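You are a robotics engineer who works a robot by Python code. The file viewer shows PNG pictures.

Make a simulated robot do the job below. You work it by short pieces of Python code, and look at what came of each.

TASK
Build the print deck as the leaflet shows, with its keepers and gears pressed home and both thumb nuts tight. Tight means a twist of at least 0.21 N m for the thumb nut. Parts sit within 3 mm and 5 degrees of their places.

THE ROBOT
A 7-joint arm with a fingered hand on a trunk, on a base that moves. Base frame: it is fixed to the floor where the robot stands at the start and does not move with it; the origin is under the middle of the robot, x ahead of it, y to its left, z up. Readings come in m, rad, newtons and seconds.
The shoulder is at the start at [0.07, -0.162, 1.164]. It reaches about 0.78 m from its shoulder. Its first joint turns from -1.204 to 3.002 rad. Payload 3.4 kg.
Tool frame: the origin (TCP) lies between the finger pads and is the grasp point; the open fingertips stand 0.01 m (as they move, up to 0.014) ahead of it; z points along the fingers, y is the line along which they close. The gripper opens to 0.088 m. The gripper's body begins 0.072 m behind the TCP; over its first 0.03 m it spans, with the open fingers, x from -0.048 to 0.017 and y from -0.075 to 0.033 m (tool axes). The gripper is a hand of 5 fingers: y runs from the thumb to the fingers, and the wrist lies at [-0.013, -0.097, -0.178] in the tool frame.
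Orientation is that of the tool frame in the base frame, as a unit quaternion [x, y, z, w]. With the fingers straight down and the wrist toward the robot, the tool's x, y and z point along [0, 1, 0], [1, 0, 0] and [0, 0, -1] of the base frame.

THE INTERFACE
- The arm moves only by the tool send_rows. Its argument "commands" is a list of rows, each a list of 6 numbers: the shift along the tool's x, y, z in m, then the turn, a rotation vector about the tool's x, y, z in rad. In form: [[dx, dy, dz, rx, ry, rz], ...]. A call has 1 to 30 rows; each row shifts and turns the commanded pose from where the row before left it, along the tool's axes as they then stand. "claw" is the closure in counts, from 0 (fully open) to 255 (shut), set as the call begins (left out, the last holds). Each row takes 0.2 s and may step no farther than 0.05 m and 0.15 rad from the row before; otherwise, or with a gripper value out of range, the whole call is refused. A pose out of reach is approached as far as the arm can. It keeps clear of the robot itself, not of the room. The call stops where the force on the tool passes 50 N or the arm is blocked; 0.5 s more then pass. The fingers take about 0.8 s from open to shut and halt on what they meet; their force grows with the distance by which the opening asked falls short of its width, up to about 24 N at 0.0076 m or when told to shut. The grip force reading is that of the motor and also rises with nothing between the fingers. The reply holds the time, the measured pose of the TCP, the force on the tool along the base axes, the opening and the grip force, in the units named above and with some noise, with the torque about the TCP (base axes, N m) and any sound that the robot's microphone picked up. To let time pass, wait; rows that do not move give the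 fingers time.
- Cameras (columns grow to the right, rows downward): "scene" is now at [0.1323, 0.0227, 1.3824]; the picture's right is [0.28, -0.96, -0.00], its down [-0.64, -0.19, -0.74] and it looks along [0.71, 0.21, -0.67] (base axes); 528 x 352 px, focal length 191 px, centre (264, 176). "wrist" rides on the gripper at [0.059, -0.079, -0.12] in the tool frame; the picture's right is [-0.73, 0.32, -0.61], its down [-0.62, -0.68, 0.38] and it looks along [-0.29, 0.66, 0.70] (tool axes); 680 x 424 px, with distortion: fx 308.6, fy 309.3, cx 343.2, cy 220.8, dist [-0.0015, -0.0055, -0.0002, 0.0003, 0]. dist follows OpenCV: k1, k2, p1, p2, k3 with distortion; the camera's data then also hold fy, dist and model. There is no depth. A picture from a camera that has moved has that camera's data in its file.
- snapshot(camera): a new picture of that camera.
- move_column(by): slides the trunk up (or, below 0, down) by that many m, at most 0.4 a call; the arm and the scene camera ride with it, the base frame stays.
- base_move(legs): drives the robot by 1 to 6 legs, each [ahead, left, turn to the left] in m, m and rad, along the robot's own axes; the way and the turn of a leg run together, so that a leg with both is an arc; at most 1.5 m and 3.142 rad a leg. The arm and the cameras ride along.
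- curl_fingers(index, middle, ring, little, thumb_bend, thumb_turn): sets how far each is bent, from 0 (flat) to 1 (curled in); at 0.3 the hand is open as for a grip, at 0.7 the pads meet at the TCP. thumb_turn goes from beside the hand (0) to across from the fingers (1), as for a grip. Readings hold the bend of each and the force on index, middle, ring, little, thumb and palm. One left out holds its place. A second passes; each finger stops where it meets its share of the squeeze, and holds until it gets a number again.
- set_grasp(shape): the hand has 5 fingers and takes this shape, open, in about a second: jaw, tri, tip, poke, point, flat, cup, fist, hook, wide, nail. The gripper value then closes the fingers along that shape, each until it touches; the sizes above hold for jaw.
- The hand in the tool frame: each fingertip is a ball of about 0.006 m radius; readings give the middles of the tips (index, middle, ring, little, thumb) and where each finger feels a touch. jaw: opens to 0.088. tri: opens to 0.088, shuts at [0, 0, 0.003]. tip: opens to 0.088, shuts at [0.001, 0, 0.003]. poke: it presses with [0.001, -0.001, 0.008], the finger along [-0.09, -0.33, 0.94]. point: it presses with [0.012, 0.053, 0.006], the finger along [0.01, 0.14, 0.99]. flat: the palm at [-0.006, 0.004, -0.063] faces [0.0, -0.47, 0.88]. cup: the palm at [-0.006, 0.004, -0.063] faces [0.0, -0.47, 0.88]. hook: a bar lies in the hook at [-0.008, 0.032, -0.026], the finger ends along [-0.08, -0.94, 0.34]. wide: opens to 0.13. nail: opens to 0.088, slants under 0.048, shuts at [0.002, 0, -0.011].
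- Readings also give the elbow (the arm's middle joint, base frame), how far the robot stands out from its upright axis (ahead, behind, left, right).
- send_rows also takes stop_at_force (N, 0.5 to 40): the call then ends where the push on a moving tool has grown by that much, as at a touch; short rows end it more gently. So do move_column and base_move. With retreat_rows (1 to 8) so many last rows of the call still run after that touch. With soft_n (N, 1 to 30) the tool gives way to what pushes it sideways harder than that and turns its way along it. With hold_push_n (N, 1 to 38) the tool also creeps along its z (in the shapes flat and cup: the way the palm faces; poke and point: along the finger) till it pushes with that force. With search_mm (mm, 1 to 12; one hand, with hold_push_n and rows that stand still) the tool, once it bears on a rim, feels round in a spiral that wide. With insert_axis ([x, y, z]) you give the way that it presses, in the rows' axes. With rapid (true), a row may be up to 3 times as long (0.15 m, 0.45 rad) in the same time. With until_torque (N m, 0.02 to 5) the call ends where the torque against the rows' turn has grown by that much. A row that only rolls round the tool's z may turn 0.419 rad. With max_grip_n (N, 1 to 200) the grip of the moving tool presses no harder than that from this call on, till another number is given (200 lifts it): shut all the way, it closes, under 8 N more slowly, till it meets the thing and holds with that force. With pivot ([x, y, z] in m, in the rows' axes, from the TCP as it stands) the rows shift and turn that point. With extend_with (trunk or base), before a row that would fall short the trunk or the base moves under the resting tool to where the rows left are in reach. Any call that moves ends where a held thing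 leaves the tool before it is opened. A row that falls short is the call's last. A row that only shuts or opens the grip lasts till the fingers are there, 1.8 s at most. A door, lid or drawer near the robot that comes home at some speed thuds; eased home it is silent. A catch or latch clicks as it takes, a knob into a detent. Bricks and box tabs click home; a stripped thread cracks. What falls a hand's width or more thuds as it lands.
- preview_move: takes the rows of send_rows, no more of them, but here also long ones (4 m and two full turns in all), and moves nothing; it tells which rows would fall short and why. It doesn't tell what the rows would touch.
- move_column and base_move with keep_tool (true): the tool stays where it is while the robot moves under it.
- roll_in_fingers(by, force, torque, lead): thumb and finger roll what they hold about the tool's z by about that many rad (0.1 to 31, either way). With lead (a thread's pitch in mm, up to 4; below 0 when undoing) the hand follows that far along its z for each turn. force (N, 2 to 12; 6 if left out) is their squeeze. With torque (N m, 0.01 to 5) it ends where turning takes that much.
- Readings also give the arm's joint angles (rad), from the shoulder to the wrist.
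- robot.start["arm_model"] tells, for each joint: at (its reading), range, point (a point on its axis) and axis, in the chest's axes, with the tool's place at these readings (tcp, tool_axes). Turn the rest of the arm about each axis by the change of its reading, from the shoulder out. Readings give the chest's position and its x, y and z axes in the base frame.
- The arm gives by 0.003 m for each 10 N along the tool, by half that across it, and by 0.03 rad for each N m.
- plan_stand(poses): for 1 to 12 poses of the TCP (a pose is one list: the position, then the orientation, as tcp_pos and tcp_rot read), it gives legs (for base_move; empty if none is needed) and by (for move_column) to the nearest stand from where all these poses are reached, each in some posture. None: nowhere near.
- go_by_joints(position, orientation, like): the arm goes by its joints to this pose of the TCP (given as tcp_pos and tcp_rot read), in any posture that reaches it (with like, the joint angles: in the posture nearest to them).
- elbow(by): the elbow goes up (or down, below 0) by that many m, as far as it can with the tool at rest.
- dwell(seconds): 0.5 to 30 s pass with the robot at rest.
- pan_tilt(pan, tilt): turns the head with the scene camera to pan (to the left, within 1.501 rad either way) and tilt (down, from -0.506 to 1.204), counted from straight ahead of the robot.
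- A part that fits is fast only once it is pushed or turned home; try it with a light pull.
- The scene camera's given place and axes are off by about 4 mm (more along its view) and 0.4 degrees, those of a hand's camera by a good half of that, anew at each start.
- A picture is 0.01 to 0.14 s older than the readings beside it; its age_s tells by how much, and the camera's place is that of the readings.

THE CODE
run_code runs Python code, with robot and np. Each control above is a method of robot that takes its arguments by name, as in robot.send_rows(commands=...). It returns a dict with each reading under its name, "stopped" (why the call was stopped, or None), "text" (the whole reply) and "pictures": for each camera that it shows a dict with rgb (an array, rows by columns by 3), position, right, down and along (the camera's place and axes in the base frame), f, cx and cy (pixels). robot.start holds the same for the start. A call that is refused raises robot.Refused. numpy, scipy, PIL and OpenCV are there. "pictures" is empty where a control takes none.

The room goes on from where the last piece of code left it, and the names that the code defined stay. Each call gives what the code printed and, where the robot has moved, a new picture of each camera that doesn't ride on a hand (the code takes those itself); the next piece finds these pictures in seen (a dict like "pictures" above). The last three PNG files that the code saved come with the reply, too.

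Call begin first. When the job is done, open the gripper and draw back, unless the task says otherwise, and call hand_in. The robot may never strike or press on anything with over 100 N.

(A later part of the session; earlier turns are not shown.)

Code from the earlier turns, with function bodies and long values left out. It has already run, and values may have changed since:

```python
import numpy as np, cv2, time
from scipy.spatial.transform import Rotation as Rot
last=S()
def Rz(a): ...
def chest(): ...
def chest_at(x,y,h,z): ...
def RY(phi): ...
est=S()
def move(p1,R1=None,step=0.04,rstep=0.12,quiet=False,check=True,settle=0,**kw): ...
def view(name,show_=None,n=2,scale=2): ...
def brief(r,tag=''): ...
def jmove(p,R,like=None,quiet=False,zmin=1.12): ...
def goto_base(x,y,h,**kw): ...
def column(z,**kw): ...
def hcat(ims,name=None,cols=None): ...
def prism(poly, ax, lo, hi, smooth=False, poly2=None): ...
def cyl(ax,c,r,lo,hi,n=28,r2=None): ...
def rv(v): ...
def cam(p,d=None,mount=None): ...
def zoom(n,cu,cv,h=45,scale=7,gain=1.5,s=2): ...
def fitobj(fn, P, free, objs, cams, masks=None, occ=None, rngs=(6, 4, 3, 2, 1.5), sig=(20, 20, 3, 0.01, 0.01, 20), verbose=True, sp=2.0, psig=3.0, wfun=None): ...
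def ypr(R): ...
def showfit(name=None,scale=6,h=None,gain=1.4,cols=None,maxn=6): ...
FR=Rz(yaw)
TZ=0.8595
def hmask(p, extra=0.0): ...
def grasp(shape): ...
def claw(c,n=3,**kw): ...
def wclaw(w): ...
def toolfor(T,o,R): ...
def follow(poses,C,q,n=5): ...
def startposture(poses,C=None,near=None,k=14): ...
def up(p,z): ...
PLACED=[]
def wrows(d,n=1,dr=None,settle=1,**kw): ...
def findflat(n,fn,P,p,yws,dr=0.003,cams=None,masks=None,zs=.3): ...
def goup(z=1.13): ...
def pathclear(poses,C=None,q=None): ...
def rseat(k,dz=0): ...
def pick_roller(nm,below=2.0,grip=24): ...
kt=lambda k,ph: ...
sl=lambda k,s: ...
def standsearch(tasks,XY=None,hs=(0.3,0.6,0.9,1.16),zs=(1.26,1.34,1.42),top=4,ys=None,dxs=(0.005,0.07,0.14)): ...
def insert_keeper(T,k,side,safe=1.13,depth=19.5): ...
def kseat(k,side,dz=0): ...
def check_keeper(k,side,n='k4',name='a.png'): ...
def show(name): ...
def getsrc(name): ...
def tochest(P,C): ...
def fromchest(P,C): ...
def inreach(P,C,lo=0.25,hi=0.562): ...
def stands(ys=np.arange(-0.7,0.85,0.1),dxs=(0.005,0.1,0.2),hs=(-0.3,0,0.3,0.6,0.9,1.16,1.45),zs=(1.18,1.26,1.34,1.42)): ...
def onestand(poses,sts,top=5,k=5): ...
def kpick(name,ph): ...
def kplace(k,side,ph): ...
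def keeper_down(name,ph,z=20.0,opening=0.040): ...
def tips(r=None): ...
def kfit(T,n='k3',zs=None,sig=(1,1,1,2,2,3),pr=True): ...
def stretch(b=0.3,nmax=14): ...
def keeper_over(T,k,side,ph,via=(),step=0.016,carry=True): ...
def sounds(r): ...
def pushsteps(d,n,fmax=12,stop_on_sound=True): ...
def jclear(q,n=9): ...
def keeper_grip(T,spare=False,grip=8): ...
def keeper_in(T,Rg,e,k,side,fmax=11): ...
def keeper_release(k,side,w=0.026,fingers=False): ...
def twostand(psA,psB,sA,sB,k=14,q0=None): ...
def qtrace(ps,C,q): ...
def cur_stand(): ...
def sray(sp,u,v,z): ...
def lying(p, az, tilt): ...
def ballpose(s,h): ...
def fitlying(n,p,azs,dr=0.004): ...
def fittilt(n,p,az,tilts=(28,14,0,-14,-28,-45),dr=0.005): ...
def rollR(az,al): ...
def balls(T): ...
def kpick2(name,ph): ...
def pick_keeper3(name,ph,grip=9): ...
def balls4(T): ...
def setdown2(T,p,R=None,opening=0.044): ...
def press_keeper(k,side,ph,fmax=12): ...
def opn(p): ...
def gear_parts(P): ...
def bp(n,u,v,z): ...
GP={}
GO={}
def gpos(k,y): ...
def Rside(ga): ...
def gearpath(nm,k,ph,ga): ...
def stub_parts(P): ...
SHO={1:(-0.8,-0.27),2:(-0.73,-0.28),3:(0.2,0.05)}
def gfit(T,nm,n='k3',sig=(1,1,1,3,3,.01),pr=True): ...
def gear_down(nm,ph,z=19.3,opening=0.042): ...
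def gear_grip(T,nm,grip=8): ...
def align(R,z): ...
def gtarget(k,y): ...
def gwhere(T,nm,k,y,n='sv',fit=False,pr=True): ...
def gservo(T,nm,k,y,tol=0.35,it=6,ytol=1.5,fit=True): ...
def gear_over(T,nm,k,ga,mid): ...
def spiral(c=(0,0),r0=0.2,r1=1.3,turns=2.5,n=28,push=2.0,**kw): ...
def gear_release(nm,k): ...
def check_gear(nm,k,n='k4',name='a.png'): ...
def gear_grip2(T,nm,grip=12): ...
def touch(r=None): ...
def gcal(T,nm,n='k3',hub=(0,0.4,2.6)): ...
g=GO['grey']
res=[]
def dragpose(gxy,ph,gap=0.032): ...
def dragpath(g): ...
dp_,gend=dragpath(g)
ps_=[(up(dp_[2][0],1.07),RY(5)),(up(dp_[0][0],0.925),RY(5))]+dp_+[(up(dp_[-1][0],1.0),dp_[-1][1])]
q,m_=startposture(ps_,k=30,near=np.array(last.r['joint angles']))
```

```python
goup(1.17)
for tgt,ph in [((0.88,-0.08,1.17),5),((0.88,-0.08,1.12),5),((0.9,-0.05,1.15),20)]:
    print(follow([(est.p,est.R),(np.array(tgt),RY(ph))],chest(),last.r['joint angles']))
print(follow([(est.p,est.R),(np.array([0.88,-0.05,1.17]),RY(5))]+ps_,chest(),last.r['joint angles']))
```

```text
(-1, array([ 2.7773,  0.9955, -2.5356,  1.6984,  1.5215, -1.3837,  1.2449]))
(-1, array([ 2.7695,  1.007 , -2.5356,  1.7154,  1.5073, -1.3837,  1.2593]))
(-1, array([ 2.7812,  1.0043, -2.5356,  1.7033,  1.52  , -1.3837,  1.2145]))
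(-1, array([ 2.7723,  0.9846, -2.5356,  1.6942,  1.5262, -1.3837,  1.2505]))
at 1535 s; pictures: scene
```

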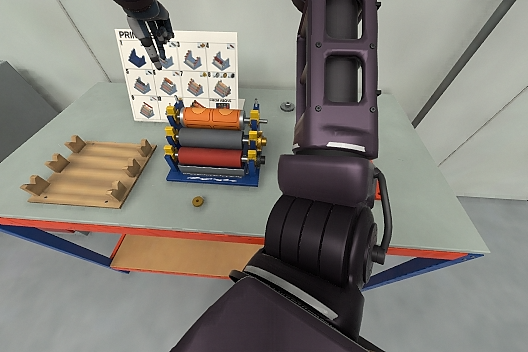

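```python
z0=last.r['chest position'][2]; column(z0+0.2); dz=last.r['chest position'][2]-z0
print(jclear(q))
assert min(v[0] for v in jclear(q).values())>0.1
jmove(ps_[0][0]+[0,0,dz],ps_[0][1],like=q); column(z0)
grasp('tri'); claw(0,3); print(last.r['fingertips'])
move(*ps_[1],settle=1,quiet=True); view('k1','a.png'); ob,sc=findflat('k1',gear_parts,GP['grey'],GO['grey'],[0]); print(last.r['joint angles'])
```

```text
column [0.2337, -0.0289, 1.3397] [0.7446, 0.2919, 1.3672] None
{'frame': (0.152, 'hand'), 'leaf': (0.188, 'hand'), 'rollers': (0.174, 'hand'), 'table': (0.318, 'hand'), 'wall': (0.286, 'hand')}
jmove t=1542.3 p=[0.9525, -0.018, 1.2706] F=[0.1, -0.4, -0.1] T=[-0.01, 0.0, 0.03] w=0.036 ff=[0.0, 0.1, 0.1, 0.0, 0.0, 0.0] stop=None
   q [0.634, 2.053, -0.78, 1.482, 1.515, -1.026, 0.791] want [ 0.61  2.05 -0.78  1.47  1.53 -1.01  0.79]
column [0.233, -0.0306, 1.1417] [0.9516, -0.0179, 1.0714] None
[[0.0063, 0.0492, 0.0023], [-0.007, 0.0501, 0.0029], [-0.0213, -0.0062, -0.0457], [-0.0294, -0.0065, -0.0524], [0.0004, -0.0489, 0.0007]]
 found [ 1.0735 -0.0011  0.8598] yaw -1.52 score 0.72
[0.62, 1.513, -0.682, 0.853, 1.276, -0.915, 0.504]
at 1548 s; pictures: scene, a.png
```

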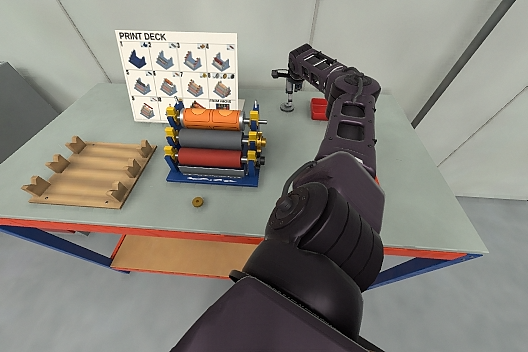

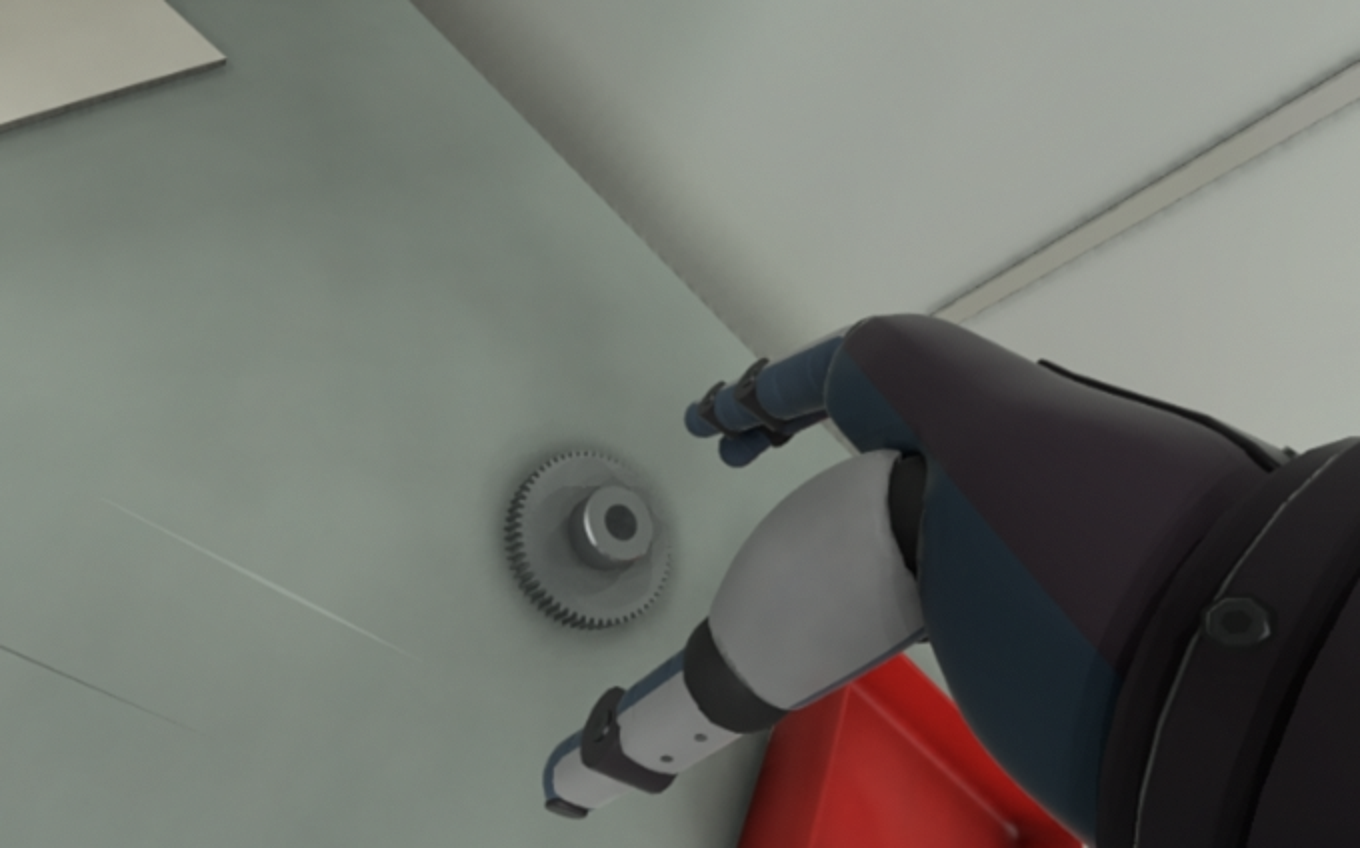

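```python
GO['grey']=ob[0]; dp_,gend=dragpath(ob[0]); ims=[]
r=move(*dp_[0],step=0.008,quiet=True,stop_at_force=3); print(r['tcp_pos'],r['stopped'])
for a in dp_[1:]:
    r=move(*a,step=0.006,rstep=0.04,quiet=True,settle=1,stop_at_force=6); view('k2'); ims.append(zoom('k2',650,520,100,2.5)); print(r['contact_force'],r['finger forces'])
    if r['stopped'] or max(r['finger forces'][:2])<0.1 and False: break
hcat(ims,'a.png',3)
wrows(est.R[:,1]*5); wrows([0,0,55],n=3); view('k1'); ob,sc=findflat('k1',gear_parts,GP['grey'],gend,[0]); GO['grey']=ob[0]
```

```text
[1.0493, -0.0034, 0.8819] None
[-0.1, 0.1, 0.6] [0.0, 0.5, 0.1, 0.0, 0.0, 0.0]
[0.8, 0.1, 1.2] [1.4, 0.0, 0.0, 0.1, 0.1, 0.1]
[0.1, 1.0, -0.1] [0.7, 0.4, 0.1, 0.0, 0.0, 0.0]
[0.1, -0.1, 0.3] [0.2, 0.6, 0.1, 0.1, 0.1, 0.1]
[1.0, -0.6, 1.3] [1.0, 0.0, 0.0, 0.0, 0.0, 0.0]
 found [ 0.8792 -0.0713  0.8595] yaw -8.35 score 0.33
at 1565 s; pictures: scene, a.png
```

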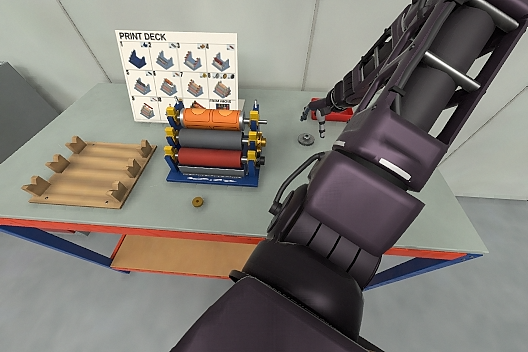

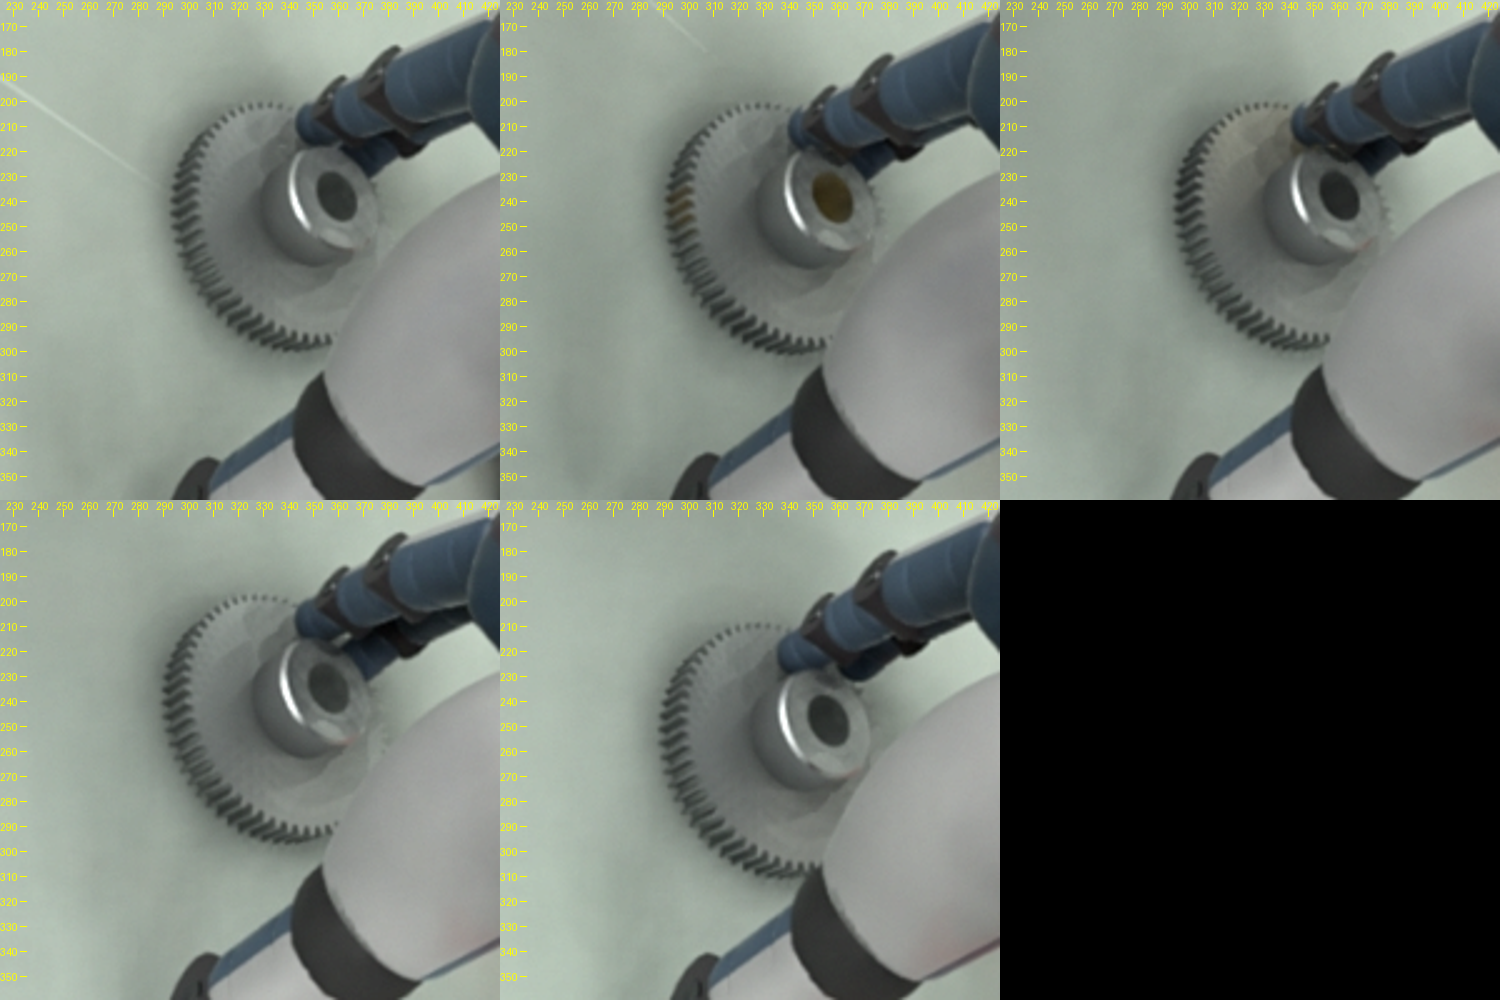

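```python
ob,sc=findflat('k1',gear_parts,GP['grey'],gend-np.array([0.005,0.004]),[0],dr=0.005); GO['grey']=ob[0]; showfit('b.png')
column(1.34); print(est.p)
goto_base(0.19,-0.1,1.16); goto_base(0.19,-0.1,0.6)
ps_=gearpath('grey',3,-20,88); ps_[3]=(np.array([0.83,-0.07,0.94]),ps_[3][1])
ps2=[(up(ps_[0][0],1.1),ps_[0][1])]+ps_
for z in (1.26,1.3,1.34):
    s=cur_stand()[:3]+(z,); q,m_=startposture(ps2,chest_at(*s),k=20,near=np.array([0.69,1.83,-1.49,2.02,0.51,-0.87,2.02])); print(z,m_); print(qtrace(ps2,chest_at(*s),q)[[0,2,4,6]]); print(pathclear(ps2,chest_at(*s),q)[1])
```

```text
found [ 0.8762 -0.0776  0.8597] yaw 0.54 score 0.74
column [0.233, -0.0303, 1.3391] [0.8587, -0.0849, 1.1355] None
[ 0.8587 -0.0849  1.1355]
base [0.1891, -0.1011, 1.158] [0.814, -0.1589, 1.1369] None
base [0.1858, -0.0963, 0.604] [0.689, -0.4814, 1.1362] None
1.26 0.15
[[ 2.09  0.94 -2.3   1.57  1.2  -1.26  1.63]
 [ 1.51  0.71 -2.33  1.16  1.03 -0.85  1.9 ]
 [ 1.53  1.04 -2.04  1.24  1.86 -0.81  1.61]
 [ 1.3   1.   -1.76  1.34  2.57 -0.56  1.72]]
{'frame': (0.061, 'cam'), 'leaf': (0.217, 'cam'), 'rollers': (0.039, 'cam'), 'table': (0.059, 'hand'), 'wall': (0.367, 'hand')}
1.3 0.2
[[ 1.98  0.95 -2.27  1.57  1.13 -1.22  1.69]
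 [ 1.38  0.65 -2.28  1.02  1.01 -0.79  1.9 ]
 [ 1.39  0.99 -1.97  1.15  1.87 -0.75  1.56]
 [ 1.14  0.95 -1.65  1.23  2.58 -0.57  1.63]]
{'frame': (0.061, 'cam'), 'leaf': (0.217, 'cam'), 'rollers': (0.039, 'cam'), 'table': (0.059, 'hand'), 'wall': (0.367, 'hand')}
1.34 0.23
[[ 1.85  0.95 -2.23  1.55  1.06 -1.17  1.74]
 [ 1.23  0.58 -2.23  0.82  1.03 -0.71  1.85]
 [ 1.24  0.93 -1.88  1.02  1.89 -0.72  1.49]
 [ 1.    0.87 -1.52  1.09  2.57 -0.61  1.53]]
{'frame': (0.061, 'cam'), 'leaf': (0.217, 'cam'), 'rollers': (0.039, 'cam'), 'table': (0.059, 'hand'), 'wall': (0.367, 'hand')}
at 1572 s; pictures: scene, b.png
```

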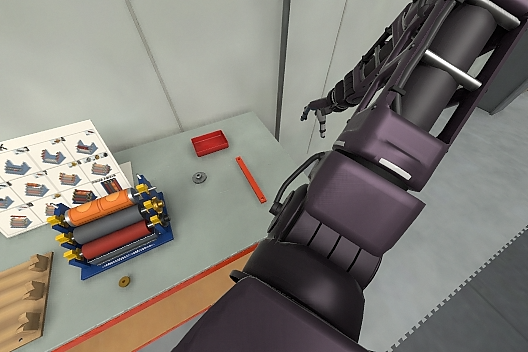

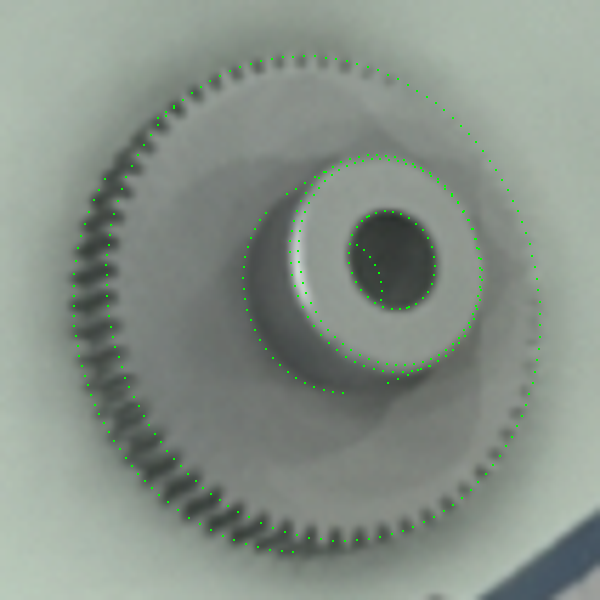

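```python
res=[]
for ph in (-15,0,15):
    ps_=gearpath('grey',3,ph,88); ps_[3]=(np.array([0.83,-0.07,0.94]),ps_[3][1]); ps2=[(up(ps_[0][0],1.1),ps_[0][1])]+ps_
    for s in [(x,y,0.6,1.34) for x in (0.19,0.22) for y in (-0.1,-0.05,0.0,0.05)]:
        q,m_=startposture(ps2,chest_at(*s),k=10,near=np.array([0.69,1.5,-1.49,1.6,0.8,-0.87,1.6]))
        if q is not None and m_>0.1:
            tr=qtrace(ps2,chest_at(*s),q); res.append((min(m_,np.abs(tr[:,5]).min()),s,ph,q,ps2))
res.sort(key=lambda a:-a[0]); m_,s,php,q,ps2=res[0]; print(m_,s,php)
goto_base(*s[:3]); q,m_=startposture(ps2,k=24,near=q); print(m_,qtrace(ps2,chest(),q)[[0,2,4,6]],jclear(q))
assert min(v[0] for v in jclear(q).values())>0.08
jmove(*ps2[0],like=q,quiet=True)
T=gear_down('grey',php,z=20.5); showfit('b.png')
```

```text
0.44 (0.19, -0.1, 0.6, 1.34) 15
base [0.1922, -0.1024, 0.599] [0.6925, -0.4853, 1.1363] None
0.42 [[ 1.41  1.16 -1.56  1.56  1.   -0.99  0.93]
 [ 1.01  0.78 -1.66  0.95  0.79 -0.49  1.12]
 [ 1.    0.93 -1.43  0.97  1.82 -0.79  1.03]
 [ 0.89  0.85 -1.3   1.13  2.3  -0.64  1.71]] {'frame': (0.221, 'hand'), 'leaf': (0.33, 'hand'), 'rollers': (0.219, 'hand'), 'table': (0.193, 'hand'), 'wall': (0.365, 'hand')}
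 found [ 0.8767 -0.0764  0.8598] yaw 0.11 score 0.69
 pre [ 0.07 -1.44  1.24] 0.76
 pre [ 0.18 -0.61  0.18] 0.74
 pre [-0.82 -0.12  0.35] 0.79
 pre [ 0.02  0.1  -0.41] 0.77
at 1583 s; pictures: scene, b.png
```

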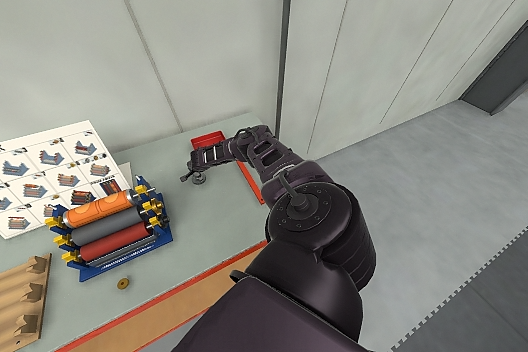

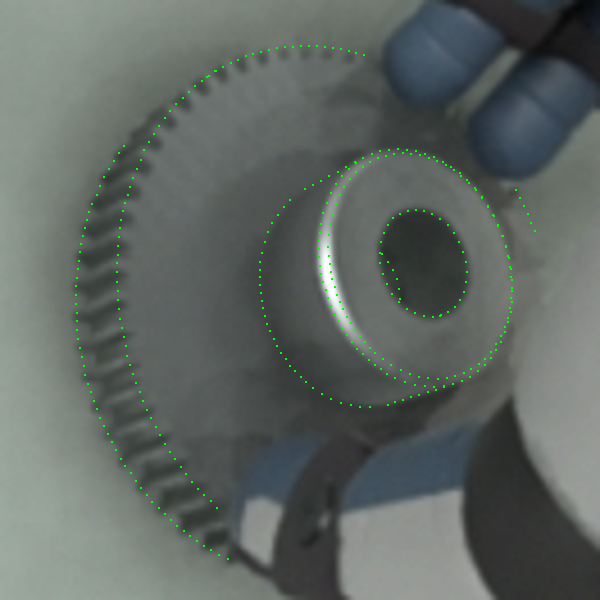

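```python
r=claw(wclaw(0.032),3); print(r['finger forces'],touch())
for i in range(5):
    if sum(last.r['finger forces'][:5])>0.9: break
    r=wrows([0,0,-0.7],settle=2); print(round(r['tcp_pos'][2]-TZ,4),r['finger forces'],touch())
r=claw(255,5,max_grip_n=8); print(' grip',r['gripper_width'],r['finger forces'],r['contact_force'],touch(),tips())
assert r['gripper_width']>0.017
r=wrows([0,0,12],n=4,settle=3); print(r['mean force']); T=gfit((np.array([0,0,0.0188]),T[1]),'grey'); showfit('b.png')
```

```text
[0.0, 0.1, 0.0, 0.0, 0.0, 0.1] []
0.0212 [0.0, 0.1, 0.0, 0.1, 0.0, 0.1] []
0.0211 [1.0, 0.5, 0.1, 0.0, 0.1, 0.0] ['touch: [[0.0108, 0.023, 0.0099], [-0.0118, 0.021, 0.0102], -, -, -]']
 grip 0.017 [5.3, 3.0, 0.0, 0.0, 7.8, 0.1] [-1.2, 1.5, 2.1] ['touch: [[0.0063, 0.0121, 0.0056], [-0.0058, 0.0106, 0.0026], -, -, [0.001, -0.0147, 0.0031]]'] [[8.1, 13.8, 4.0], [-8.1, 14.9, 3.1], [-0.9, -17.8, 2.6]]
Traceback (most recent call last):
  File "code246", line 6, in <module>
    assert r['gripper_width']>0.017
           ^^^^^^^^^^^^^^^^^^^^^^^^
AssertionError
at 1588 s; pictures: scene
```

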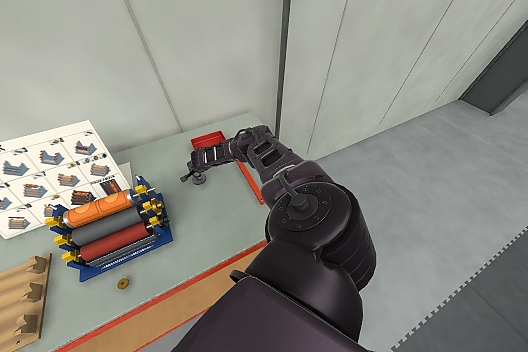

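```python
r=wrows([0,0,12],n=4,settle=3); print(r['mean force'],r['gripper_width'],touch()); T=gfit((np.array([0,-0.001,0.019]),T[1]),'grey'); T=gfit(T,'grey'); showfit('b.png')
```

```text
[0.4, -0.02, -1.0] 0.009 []
 gear hub pt [ 0.5 -1.   2.5] tilt x,y [-0.6 -3.1] score 0.34 [0.1, 0.1, 0.0, 0.0, 0.0, 0.0] [[6.9, 5.7, 2.2], [-8.1, 5.4, 1.2], [1.1, -4.1, 0.7]]
 gear hub pt [ 0.5 -1.1  2.5] tilt x,y [-1.1 -4.9] score 0.37 [0.1, 0.1, 0.0, 0.0, 0.0, 0.0] [[6.9, 5.7, 2.2], [-8.1, 5.4, 1.2], [1.1, -4.1, 0.7]]
at 1590 s; pictures: scene, b.png
```

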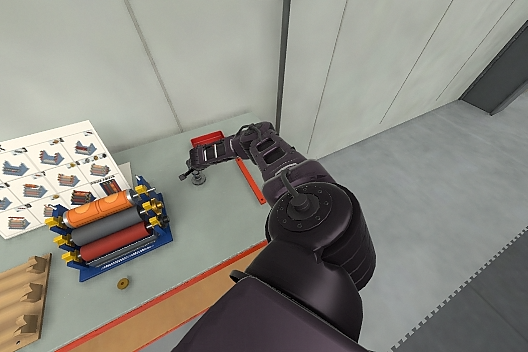

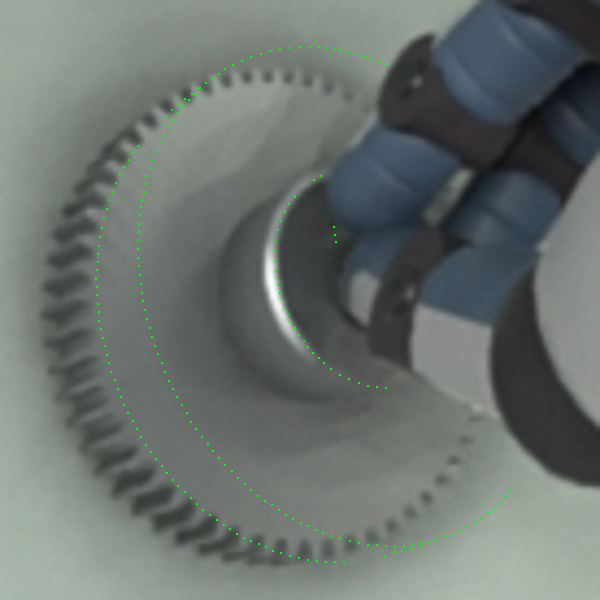

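```python
wrows([0,0,25],n=2)
T=gear_down('grey',php,z=20.0)
r=claw(wclaw(0.032),3); print(r['finger forces'],touch())
r=claw(255,6,max_grip_n=6); print(' grip',r['gripper_width'],r['finger forces'],r['contact_force'],touch(),tips())
T=gfit(T,'grey')
for i in range(5):
    r=wrows([0,0,1.5],settle=2); print(r['mean force'],r['gripper_width'],touch()); T=gfit(T,'grey')
    if T[0][2]>0.0225: break
showfit('b.png')
```

```text
found [ 0.873  -0.0756  0.8597] yaw -4.22 score 0.68
 pre [ 0.25 -0.51  0.19] 0.76
 pre [0.38 0.25 0.01] 0.75
[0.0, 0.0, 0.0, 0.0, 0.0, 0.0] []
 grip 0.0188 [2.9, 2.4, 0.0, 0.1, 5.5, 0.0] [-1.1, 0.8, -0.4] ['touch: [[0.0056, 0.0125, 0.004], [-0.0052, 0.0113, 0.0036], -, -, [0.0012, -0.013, 0.003]]'] [[7.4, 14.9, 4.1], [-7.1, 15.0, 3.5], [0.1, -16.4, 2.4]]
 gear hub pt [ 0.6 -1.1  3.6] tilt x,y [ 0.8 -0.3] score 0.73 [2.9, 2.4, 0.0, 0.1, 5.5, 0.0] [[7.4, 14.9, 4.1], [-7.1, 15.0, 3.5], [0.1, -16.4, 2.4]]
[-0.24, 0.03, -2.02] 0.0193 ['touch: [[0.0052, 0.0129, 0.0041], [-0.0063, 0.0114, 0.0029], -, -, [0.0014, -0.013, 0.003]]']
 gear hub pt [ 0.6 -1.1  4. ] tilt x,y [ 0.8 -0.4] score 0.72 [2.9, 2.4, 0.0, 0.0, 5.1, 0.0] [[7.4, 14.9, 4.1], [-7.1, 15.0, 3.5], [0.1, -16.4, 2.4]]
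[0.01, -0.04, -1.89] 0.0193 ['touch: [[0.0057, 0.0123, 0.0039], [-0.0062, 0.0104, 0.0029], -, -, [0.0008, -0.0131, 0.003]]']
 gear hub pt [ 0.6 -1.   4.1] tilt x,y [ 0.8 -0.7] score 0.77 [2.8, 2.4, 0.0, 0.0, 5.1, 0.0] [[7.4, 14.9, 4.1], [-7.1, 15.0, 3.5], [0.1, -16.4, 2.4]]
[-0.24, 0.18, -2.46] 0.0193 ['touch: [[0.0049, 0.0123, 0.0043], [-0.006, 0.0113, 0.0029], -, -, [0.0014, -0.0137, 0.0025]]']
 gear hub pt [ 0.6 -1.   4.2] tilt x,y [ 0.9 -0.8] score 0.73 [2.9, 2.5, 0.0, 0.0, 5.1, 0.0] [[7.4, 14.9, 4.1], [-7.1, 15.0, 3.5], [0.1, -16.4, 2.4]]
[0.37, -0.06, -2.47] 0.0193 ['touch: [[0.0049, 0.0125, 0.0041], [-0.0056, 0.0108, 0.0032], -, -, [0.0012, -0.0129, 0.0028]]']
 gear hub pt [ 0.5 -0.9  4.3] tilt x,y [ 0.9 -0.8] score 0.71 [3.0, 2.3, 0.0, 0.1, 5.0, 0.0] [[7.4, 14.9, 4.1], [-7.1, 15.0, 3.5], [0.1, -16.4, 2.4]]
[0.22, 0.04, -2.25] 0.0193 ['touch: [[0.0051, 0.0117, 0.0038], [-0.0062, 0.0109, 0.0024], -, -, [0.002, -0.0132, 0.003]]']
 gear hub pt [ 0.6 -1.   4.2] tilt x,y [ 1.  -0.8] score 0.65 [2.9, 2.4, 0.1, 0.0, 5.2, 0.1] [[7.4, 14.9, 4.1], [-7.1, 15.0, 3.5], [0.1, -16.4, 2.4]]
at 1604 s; pictures: scene, b.png
```

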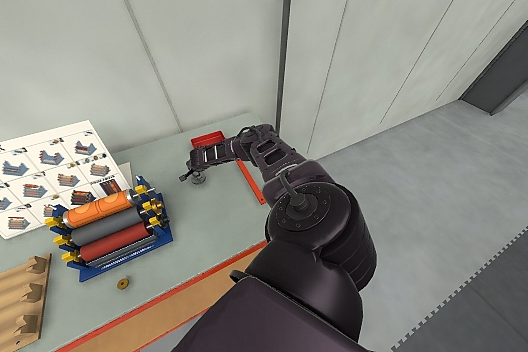

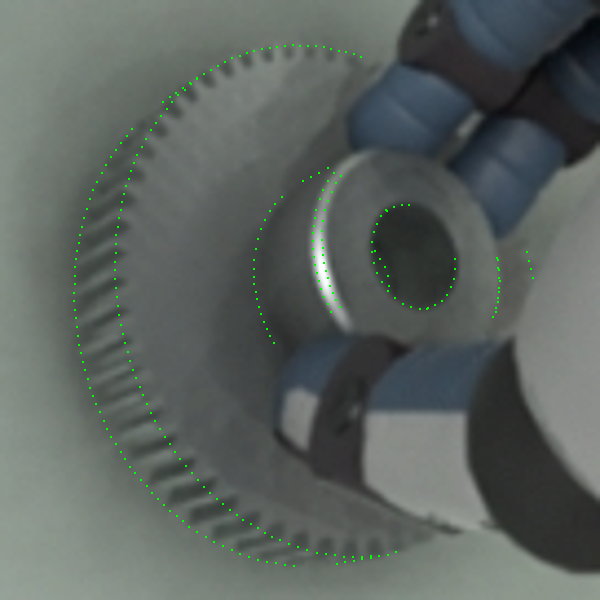

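```python
R1=Rside(88); w_=Rot.from_matrix(R1@est.R.T).as_rotvec(); R0=est.R.copy()
move(up(est.p,0.897),step=0.005,quiet=True)
for f,p in [(0.3,(0.86,-0.075,0.905)),(0.6,(0.84,-0.07,0.915)),(1.0,(0.81,-0.06,0.93))]:
    move(np.array(p),rv(w_*f)@R0,step=0.008,rstep=0.045,quiet=True,settle=1); T=gfit(T,'grey'); assert fitobj.score>0.5 and T[0][2]<0.0225
showfit('b.png'); print(touch())
```

```text
gear hub pt [ 0.2 -0.9  4.1] tilt x,y [-1.4  0.3] score 0.69 [2.8, 3.4, 0.0, 0.0, 4.9, 0.1] [[7.4, 14.9, 4.1], [-6.6, 15.4, 3.5], [0.1, -16.4, 2.4]]
 gear hub pt [-0.2 -0.5  4. ] tilt x,y [-3.8 -0.7] score 0.75 [3.1, 3.7, 0.1, 0.0, 5.3, 0.1] [[7.1, 16.1, 4.1], [-8.0, 14.2, 3.1], [0.0, -16.8, 2.3]]
 gear hub pt [ 0.8 -1.1  2.9] tilt x,y [-2.5  0.2] score 0.78 [4.2, 3.8, 0.1, 0.1, 4.9, 0.0] [[6.6, 15.0, 2.9], [-7.4, 14.8, 2.7], [0.4, -16.8, 2.0]]
['touch: [[0.0047, 0.0114, 0.0027], [-0.0059, 0.0119, 0.0034], -, -, [0.0011, -0.0132, 0.0022]]']
at 1616 s; pictures: scene, b.png
```

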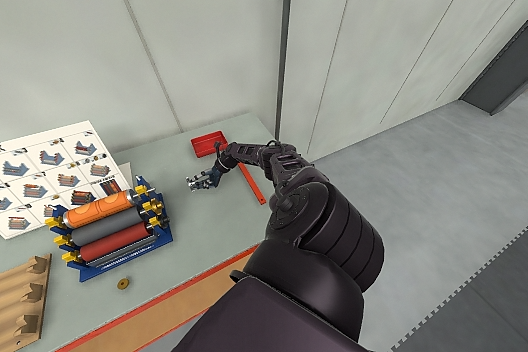

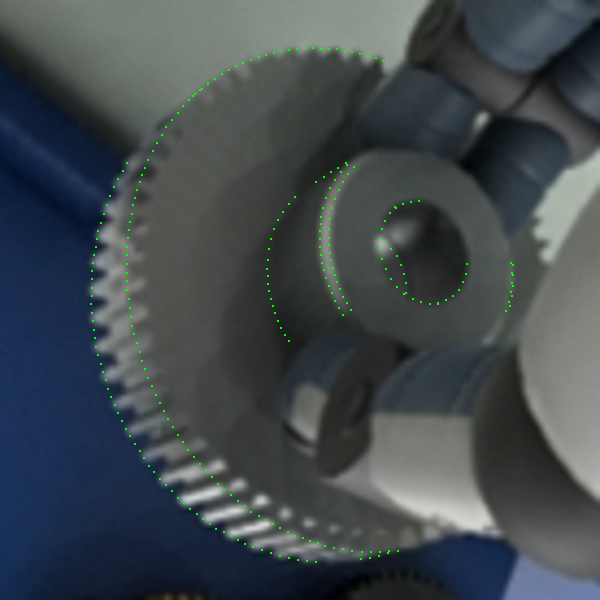

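```python
SHO[3]=(0.8,1.0)
Rg=align(R1@T[1],-FR[:,1]); Pt,Rt=toolfor(T,gtarget(3,172),Rg)
move(Pt-FR[:,1]*0.03,Rt,step=0.008,quiet=True); move(Pt,Rt,step=0.008,settle=1,quiet=True,stop_at_force=3)
T=gfit(T,'grey',sig=(.7,.7,.5,2,2,.01)); assert fitobj.score>0.55
e,er,T=gservo(T,'grey',3,158.5,tol=0.35,ytol=1.0,fit=False)
r=wrows(FR[:,1]*8,n=4,settle=0,stop_at_force=2); brief(r)
e,er,T2=gwhere(T,'grey',3,155.4,fit=True); zoom('sv',650,560,100,4).save('a.png')
```

```text
gear hub pt [ 0.8 -0.8  3.3] tilt x,y [-2.2  2.8] score 0.79 [3.1, 4.2, 0.0, 0.0, 4.7, 0.0] [[8.0, 16.4, 2.8], [-6.8, 15.7, 3.3], [0.4, -15.9, 3.1]]
  off [  1.01 -12.24   0.77] deg [-2.4  -0.   -0.55] | loc [ 0.08  0.48  0.39  0.08  0.02 -0.04] F [1.0, -0.3, -1.7]
  off [ 0.44 -0.26 -0.68] deg [ 0.01 -0.    0.02] | loc [ 0.68  0.61 -0.09  0.05  0.06 -0.03] F [0.8, -0.1, -2.4]
  off [ 0.21  0.17 -0.13] deg [-0.01  0.   -0.07] | loc [ 0.25  0.48 -0.27 -0.    0.06  0.01] F [-0.3, -0.1, -2.1]
 t=1622.8 p=[0.7907, 0.0473, 0.9948] F=[0.5, 0.6, -2.6] T=[0.0, 0.04, -0.01] w=0.0183 ff=[3.6, 3.4, 0.0, 0.0, 4.8, 0.1] stop=None
   > touch: [[0.0062, 0.0119, 0.0039], [-0.006, 0.0128, 0.0027], -, -, [0.0013, -0.0117, 0.0033]]
   inhand 0.78 [ 0.17  0.12  0.09  0.21  0.05 -0.  ]
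  off [-0.05  4.01  0.07] deg [ 0.18  0.   -0.06] | loc [ 0.41 -0.63 -0.45  0.    0.02 -0.05] F [0.5, 0.6, -2.6]
at 1623 s; pictures: scene, a.png
```

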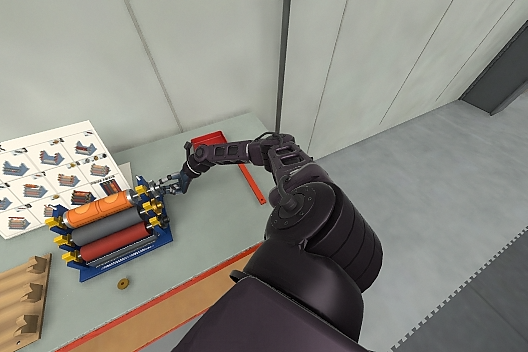

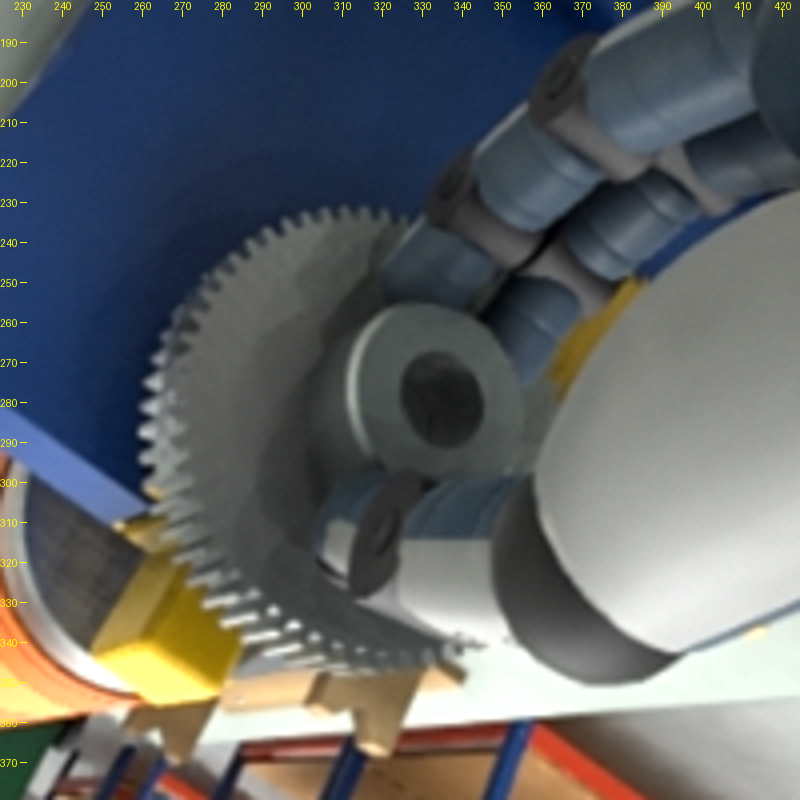

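```python
r=wrows(FR[:,1]*12,n=6,settle=0,stop_at_force=3.5); brief(r)
r=pushsteps(FR[:,1]*1.0,12,fmax=7.5)
e,er,T2=gwhere(T2,'grey',3,133,fit=True); zoom('sv',650,560,100,4).save('a.png'); snapped=bool(sounds(r))
```

```text
t=1624.5 p=[0.7909, 0.0576, 0.994] F=[0.3, -1.3, -0.8] T=[-0.03, -0.01, 0.01] w=0.0195 ff=[3.2, 3.4, 0.1, 0.0, 5.5, 0.0] stop=None
   > touch: [[0.0056, 0.0124, 0.0039], [-0.0064, 0.0118, 0.0038], -, -, [0.0004, -0.0117, 0.0025]]
   1 [0.7904 0.0594 0.9946] [-0.5 -0.8 -1.2] [3.1, 3.5, 0.0, 0.0, 5.4, 0.0] [] 
   2 [0.7912 0.0616 0.9938] [-0.1 -0.9 -0.9] [3.2, 3.6, 0.0, 0.1, 5.4, 0.0] [] 
   3 [0.7901 0.0629 0.9945] [ 0.2 -0.3 -1.3] [4.5, 4.5, 0.0, 0.0, 5.8, 0.1] [] 
   4 [0.7899 0.0634 0.9949] [ 0.4 -0.4 -2.8] [4.5, 4.8, 0.1, 0.0, 4.9, 0.0] [] 
   5 [0.7902 0.0633 0.9947] [-0.4 -2.  -2. ] [4.6, 5.0, 0.0, 0.0, 5.6, 0.0] ['heard: snap'] 
   inhand 0.63 [-0.13 -0.15 -0.19  0.2   0.64  0.  ]
  off [-0.09 -2.45  0.  ] deg [ 0.42 -0.   -0.74] | loc [ 0.   -1.06 -0.5  -0.03  0.02 -0.02] F [0.8, -2.4, -2.2]
at 1628 s; pictures: scene, a.png
```

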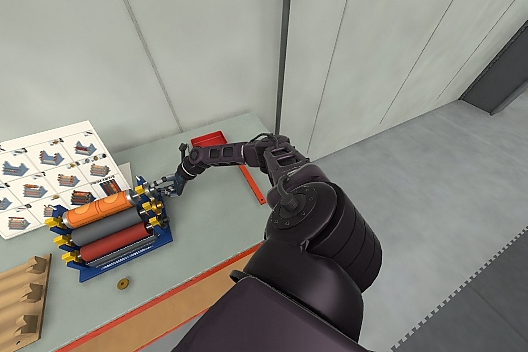

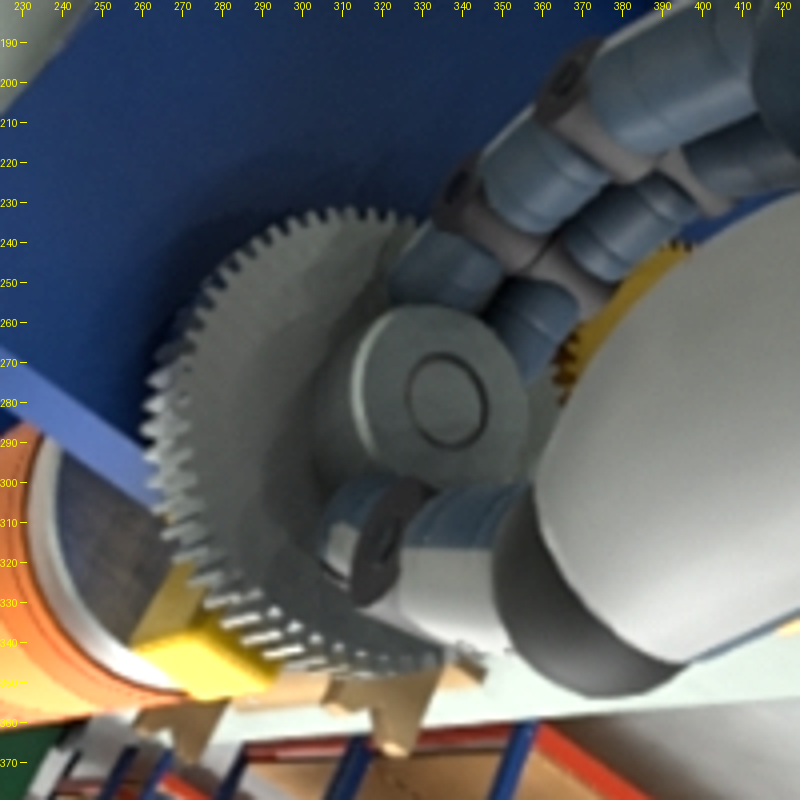

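```python
ob=gear_release('grey',3); PLACED.append((gear_parts,GP['grey'],ob))
move(gpos(2,250)+[0,0,0.02],Rside(88),settle=1,quiet=True); view('S4','b.png')
```

```text
1 [0.7904 0.0629 0.9952] [ 0.3 -4.2 -3.3] [5.0, 5.7, 0.0, 0.0, 5.2, 0.0] [] 
 pull 4 [ 0.58  2.18 -0.81] [3.2, 3.3, 0.0, 0.1, 5.2, 0.0] [0.7893, 0.062, 0.9939]
None
 gear grey [   0.44 -135.41    0.77] tilt [ 0.5   0.   -0.85] score 0.71
at 1637 s; pictures: scene, a.png, b.png
```

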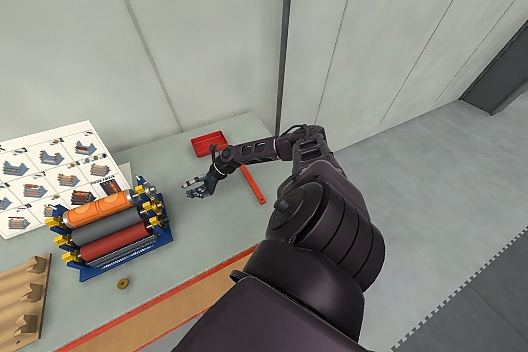

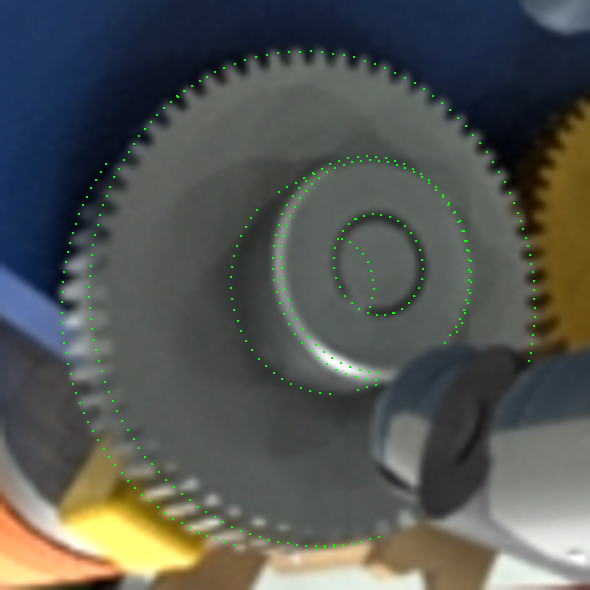

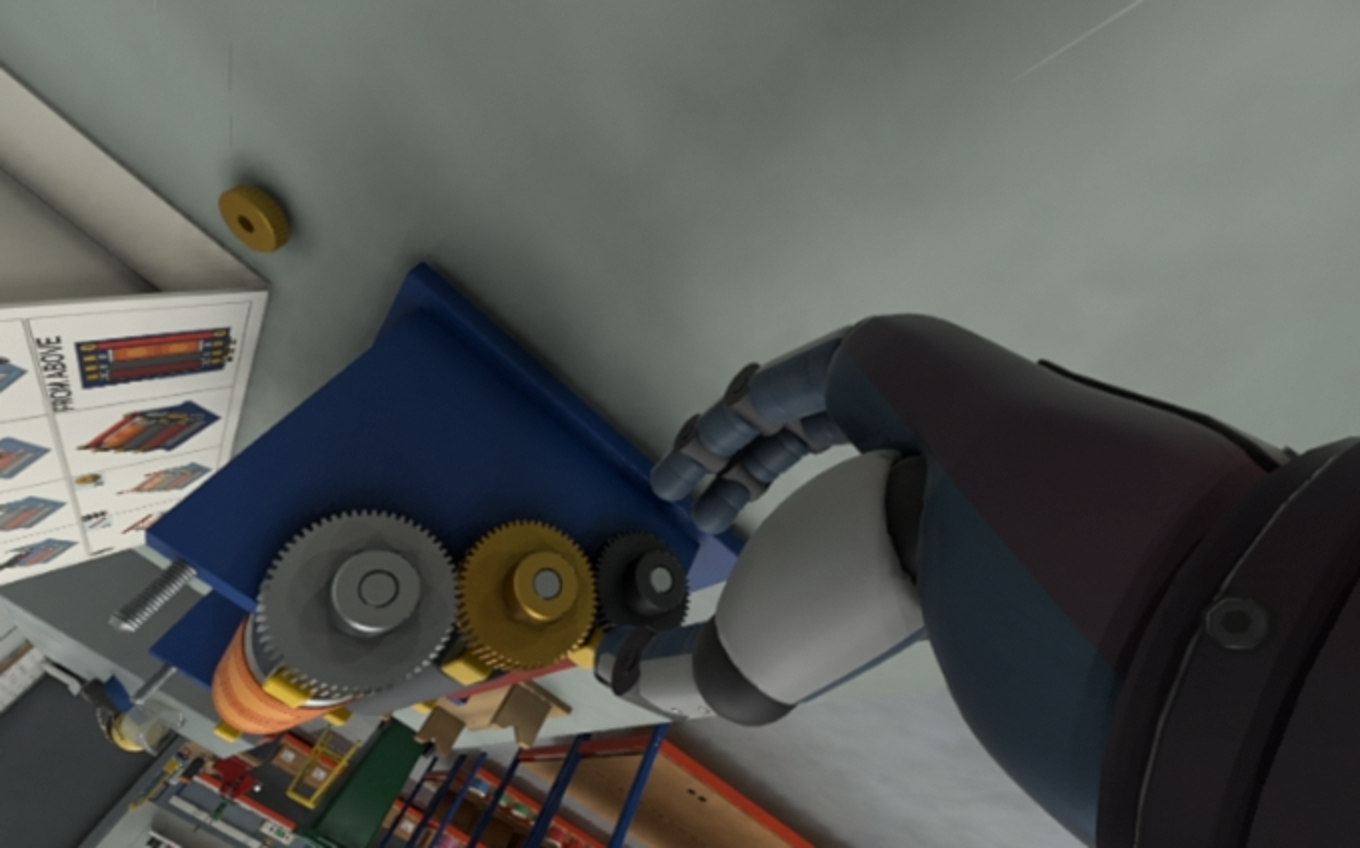

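```python
code='''
def halfplate(L,W,hy,r,sg,n=10):
    # half of the bar's outline (x>0 or x<0), with both holes as notches
    arc=lambda c:[(sg*r*np.sin(a),c+r*np.cos(a)) for a in np.linspace(0,np.pi,n)]
    return [(0,L)]+arc(hy)+arc(-hy)+[(0,-L),(sg*W,-L),(sg*W,L)]
def bar_parts(P):
    return [prism(halfplate(P['L'],P['W'],P['hy'],P['r'],s)[::s],'z',0,P['t']) for s in (1,-1)]
def nut_parts(P):
    c=(0,0); n=32
    return [opn(cyl('z',c,P['R'],0,P['t'],n=n)),opn(cyl('z',c,P['R'],P['t'],P['t']+1e-4,n=n,r2=P['rb'])),opn(cyl('z',c,P['rb'],0,P['t'],n=n))]
'''
open('h44.py','w').write(code); exec(code,globals())
h1=bp('G3',548,477,TZ+0.01); h2=bp('G3',244,51,TZ+0.01); print(h1,h2,np.linalg.norm(h1-h2))
d=h2-h1; yawb=np.degrees(np.arctan2(d[1],d[0]))-90
BA=dict(L=134,W=12,hy=120,r=4.6,t=10); views=['G3','G2','G4','G5']; obs=[(up((h1+h2)/2,TZ),Rz(yawb))]*4
for it in range(2): BA,obs=fitobj(bar_parts,BA,['L','W','hy','r','t'],obs,[cam(v) for v in views],[hmask(v) for v in views],sig=(20,20,.3,.01,.01,10),pair=True)
print([(o[0].round(4).tolist(),ypr(o[1])[2]) for o in obs]); BO=obs[0]; showfit('a.png',scale=3,cols=2)
```

```text
[ 0.6573 -0.2795  0.8695] [ 0.8979 -0.2737  0.8695] 0.24064390554710183
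 fit score 0.99 [(311, 0.08), (194, 0.08), (187, 0.06), (146, 0.06)] {'L': 134.82, 'W': 11.82, 'hy': 120.04, 'r': 4.61, 't': 11.3}
 fit score 0.99 [(311, 0.07), (194, 0.08), (187, 0.06), (146, 0.05)] {'L': 134.85, 'W': 11.82, 'hy': 120.06, 'r': 4.62, 't': 11.3}
[([0.7775, -0.2751, 0.8594], np.float64(-88.43)), ([0.7768, -0.2769, 0.8596], np.float64(-88.42)), ([0.7778, -0.2753, 0.8595], np.float64(-88.44)), ([0.778, -0.2762, 0.8595], np.float64(-88.47))]
at 1637 s; pictures: a.png
```

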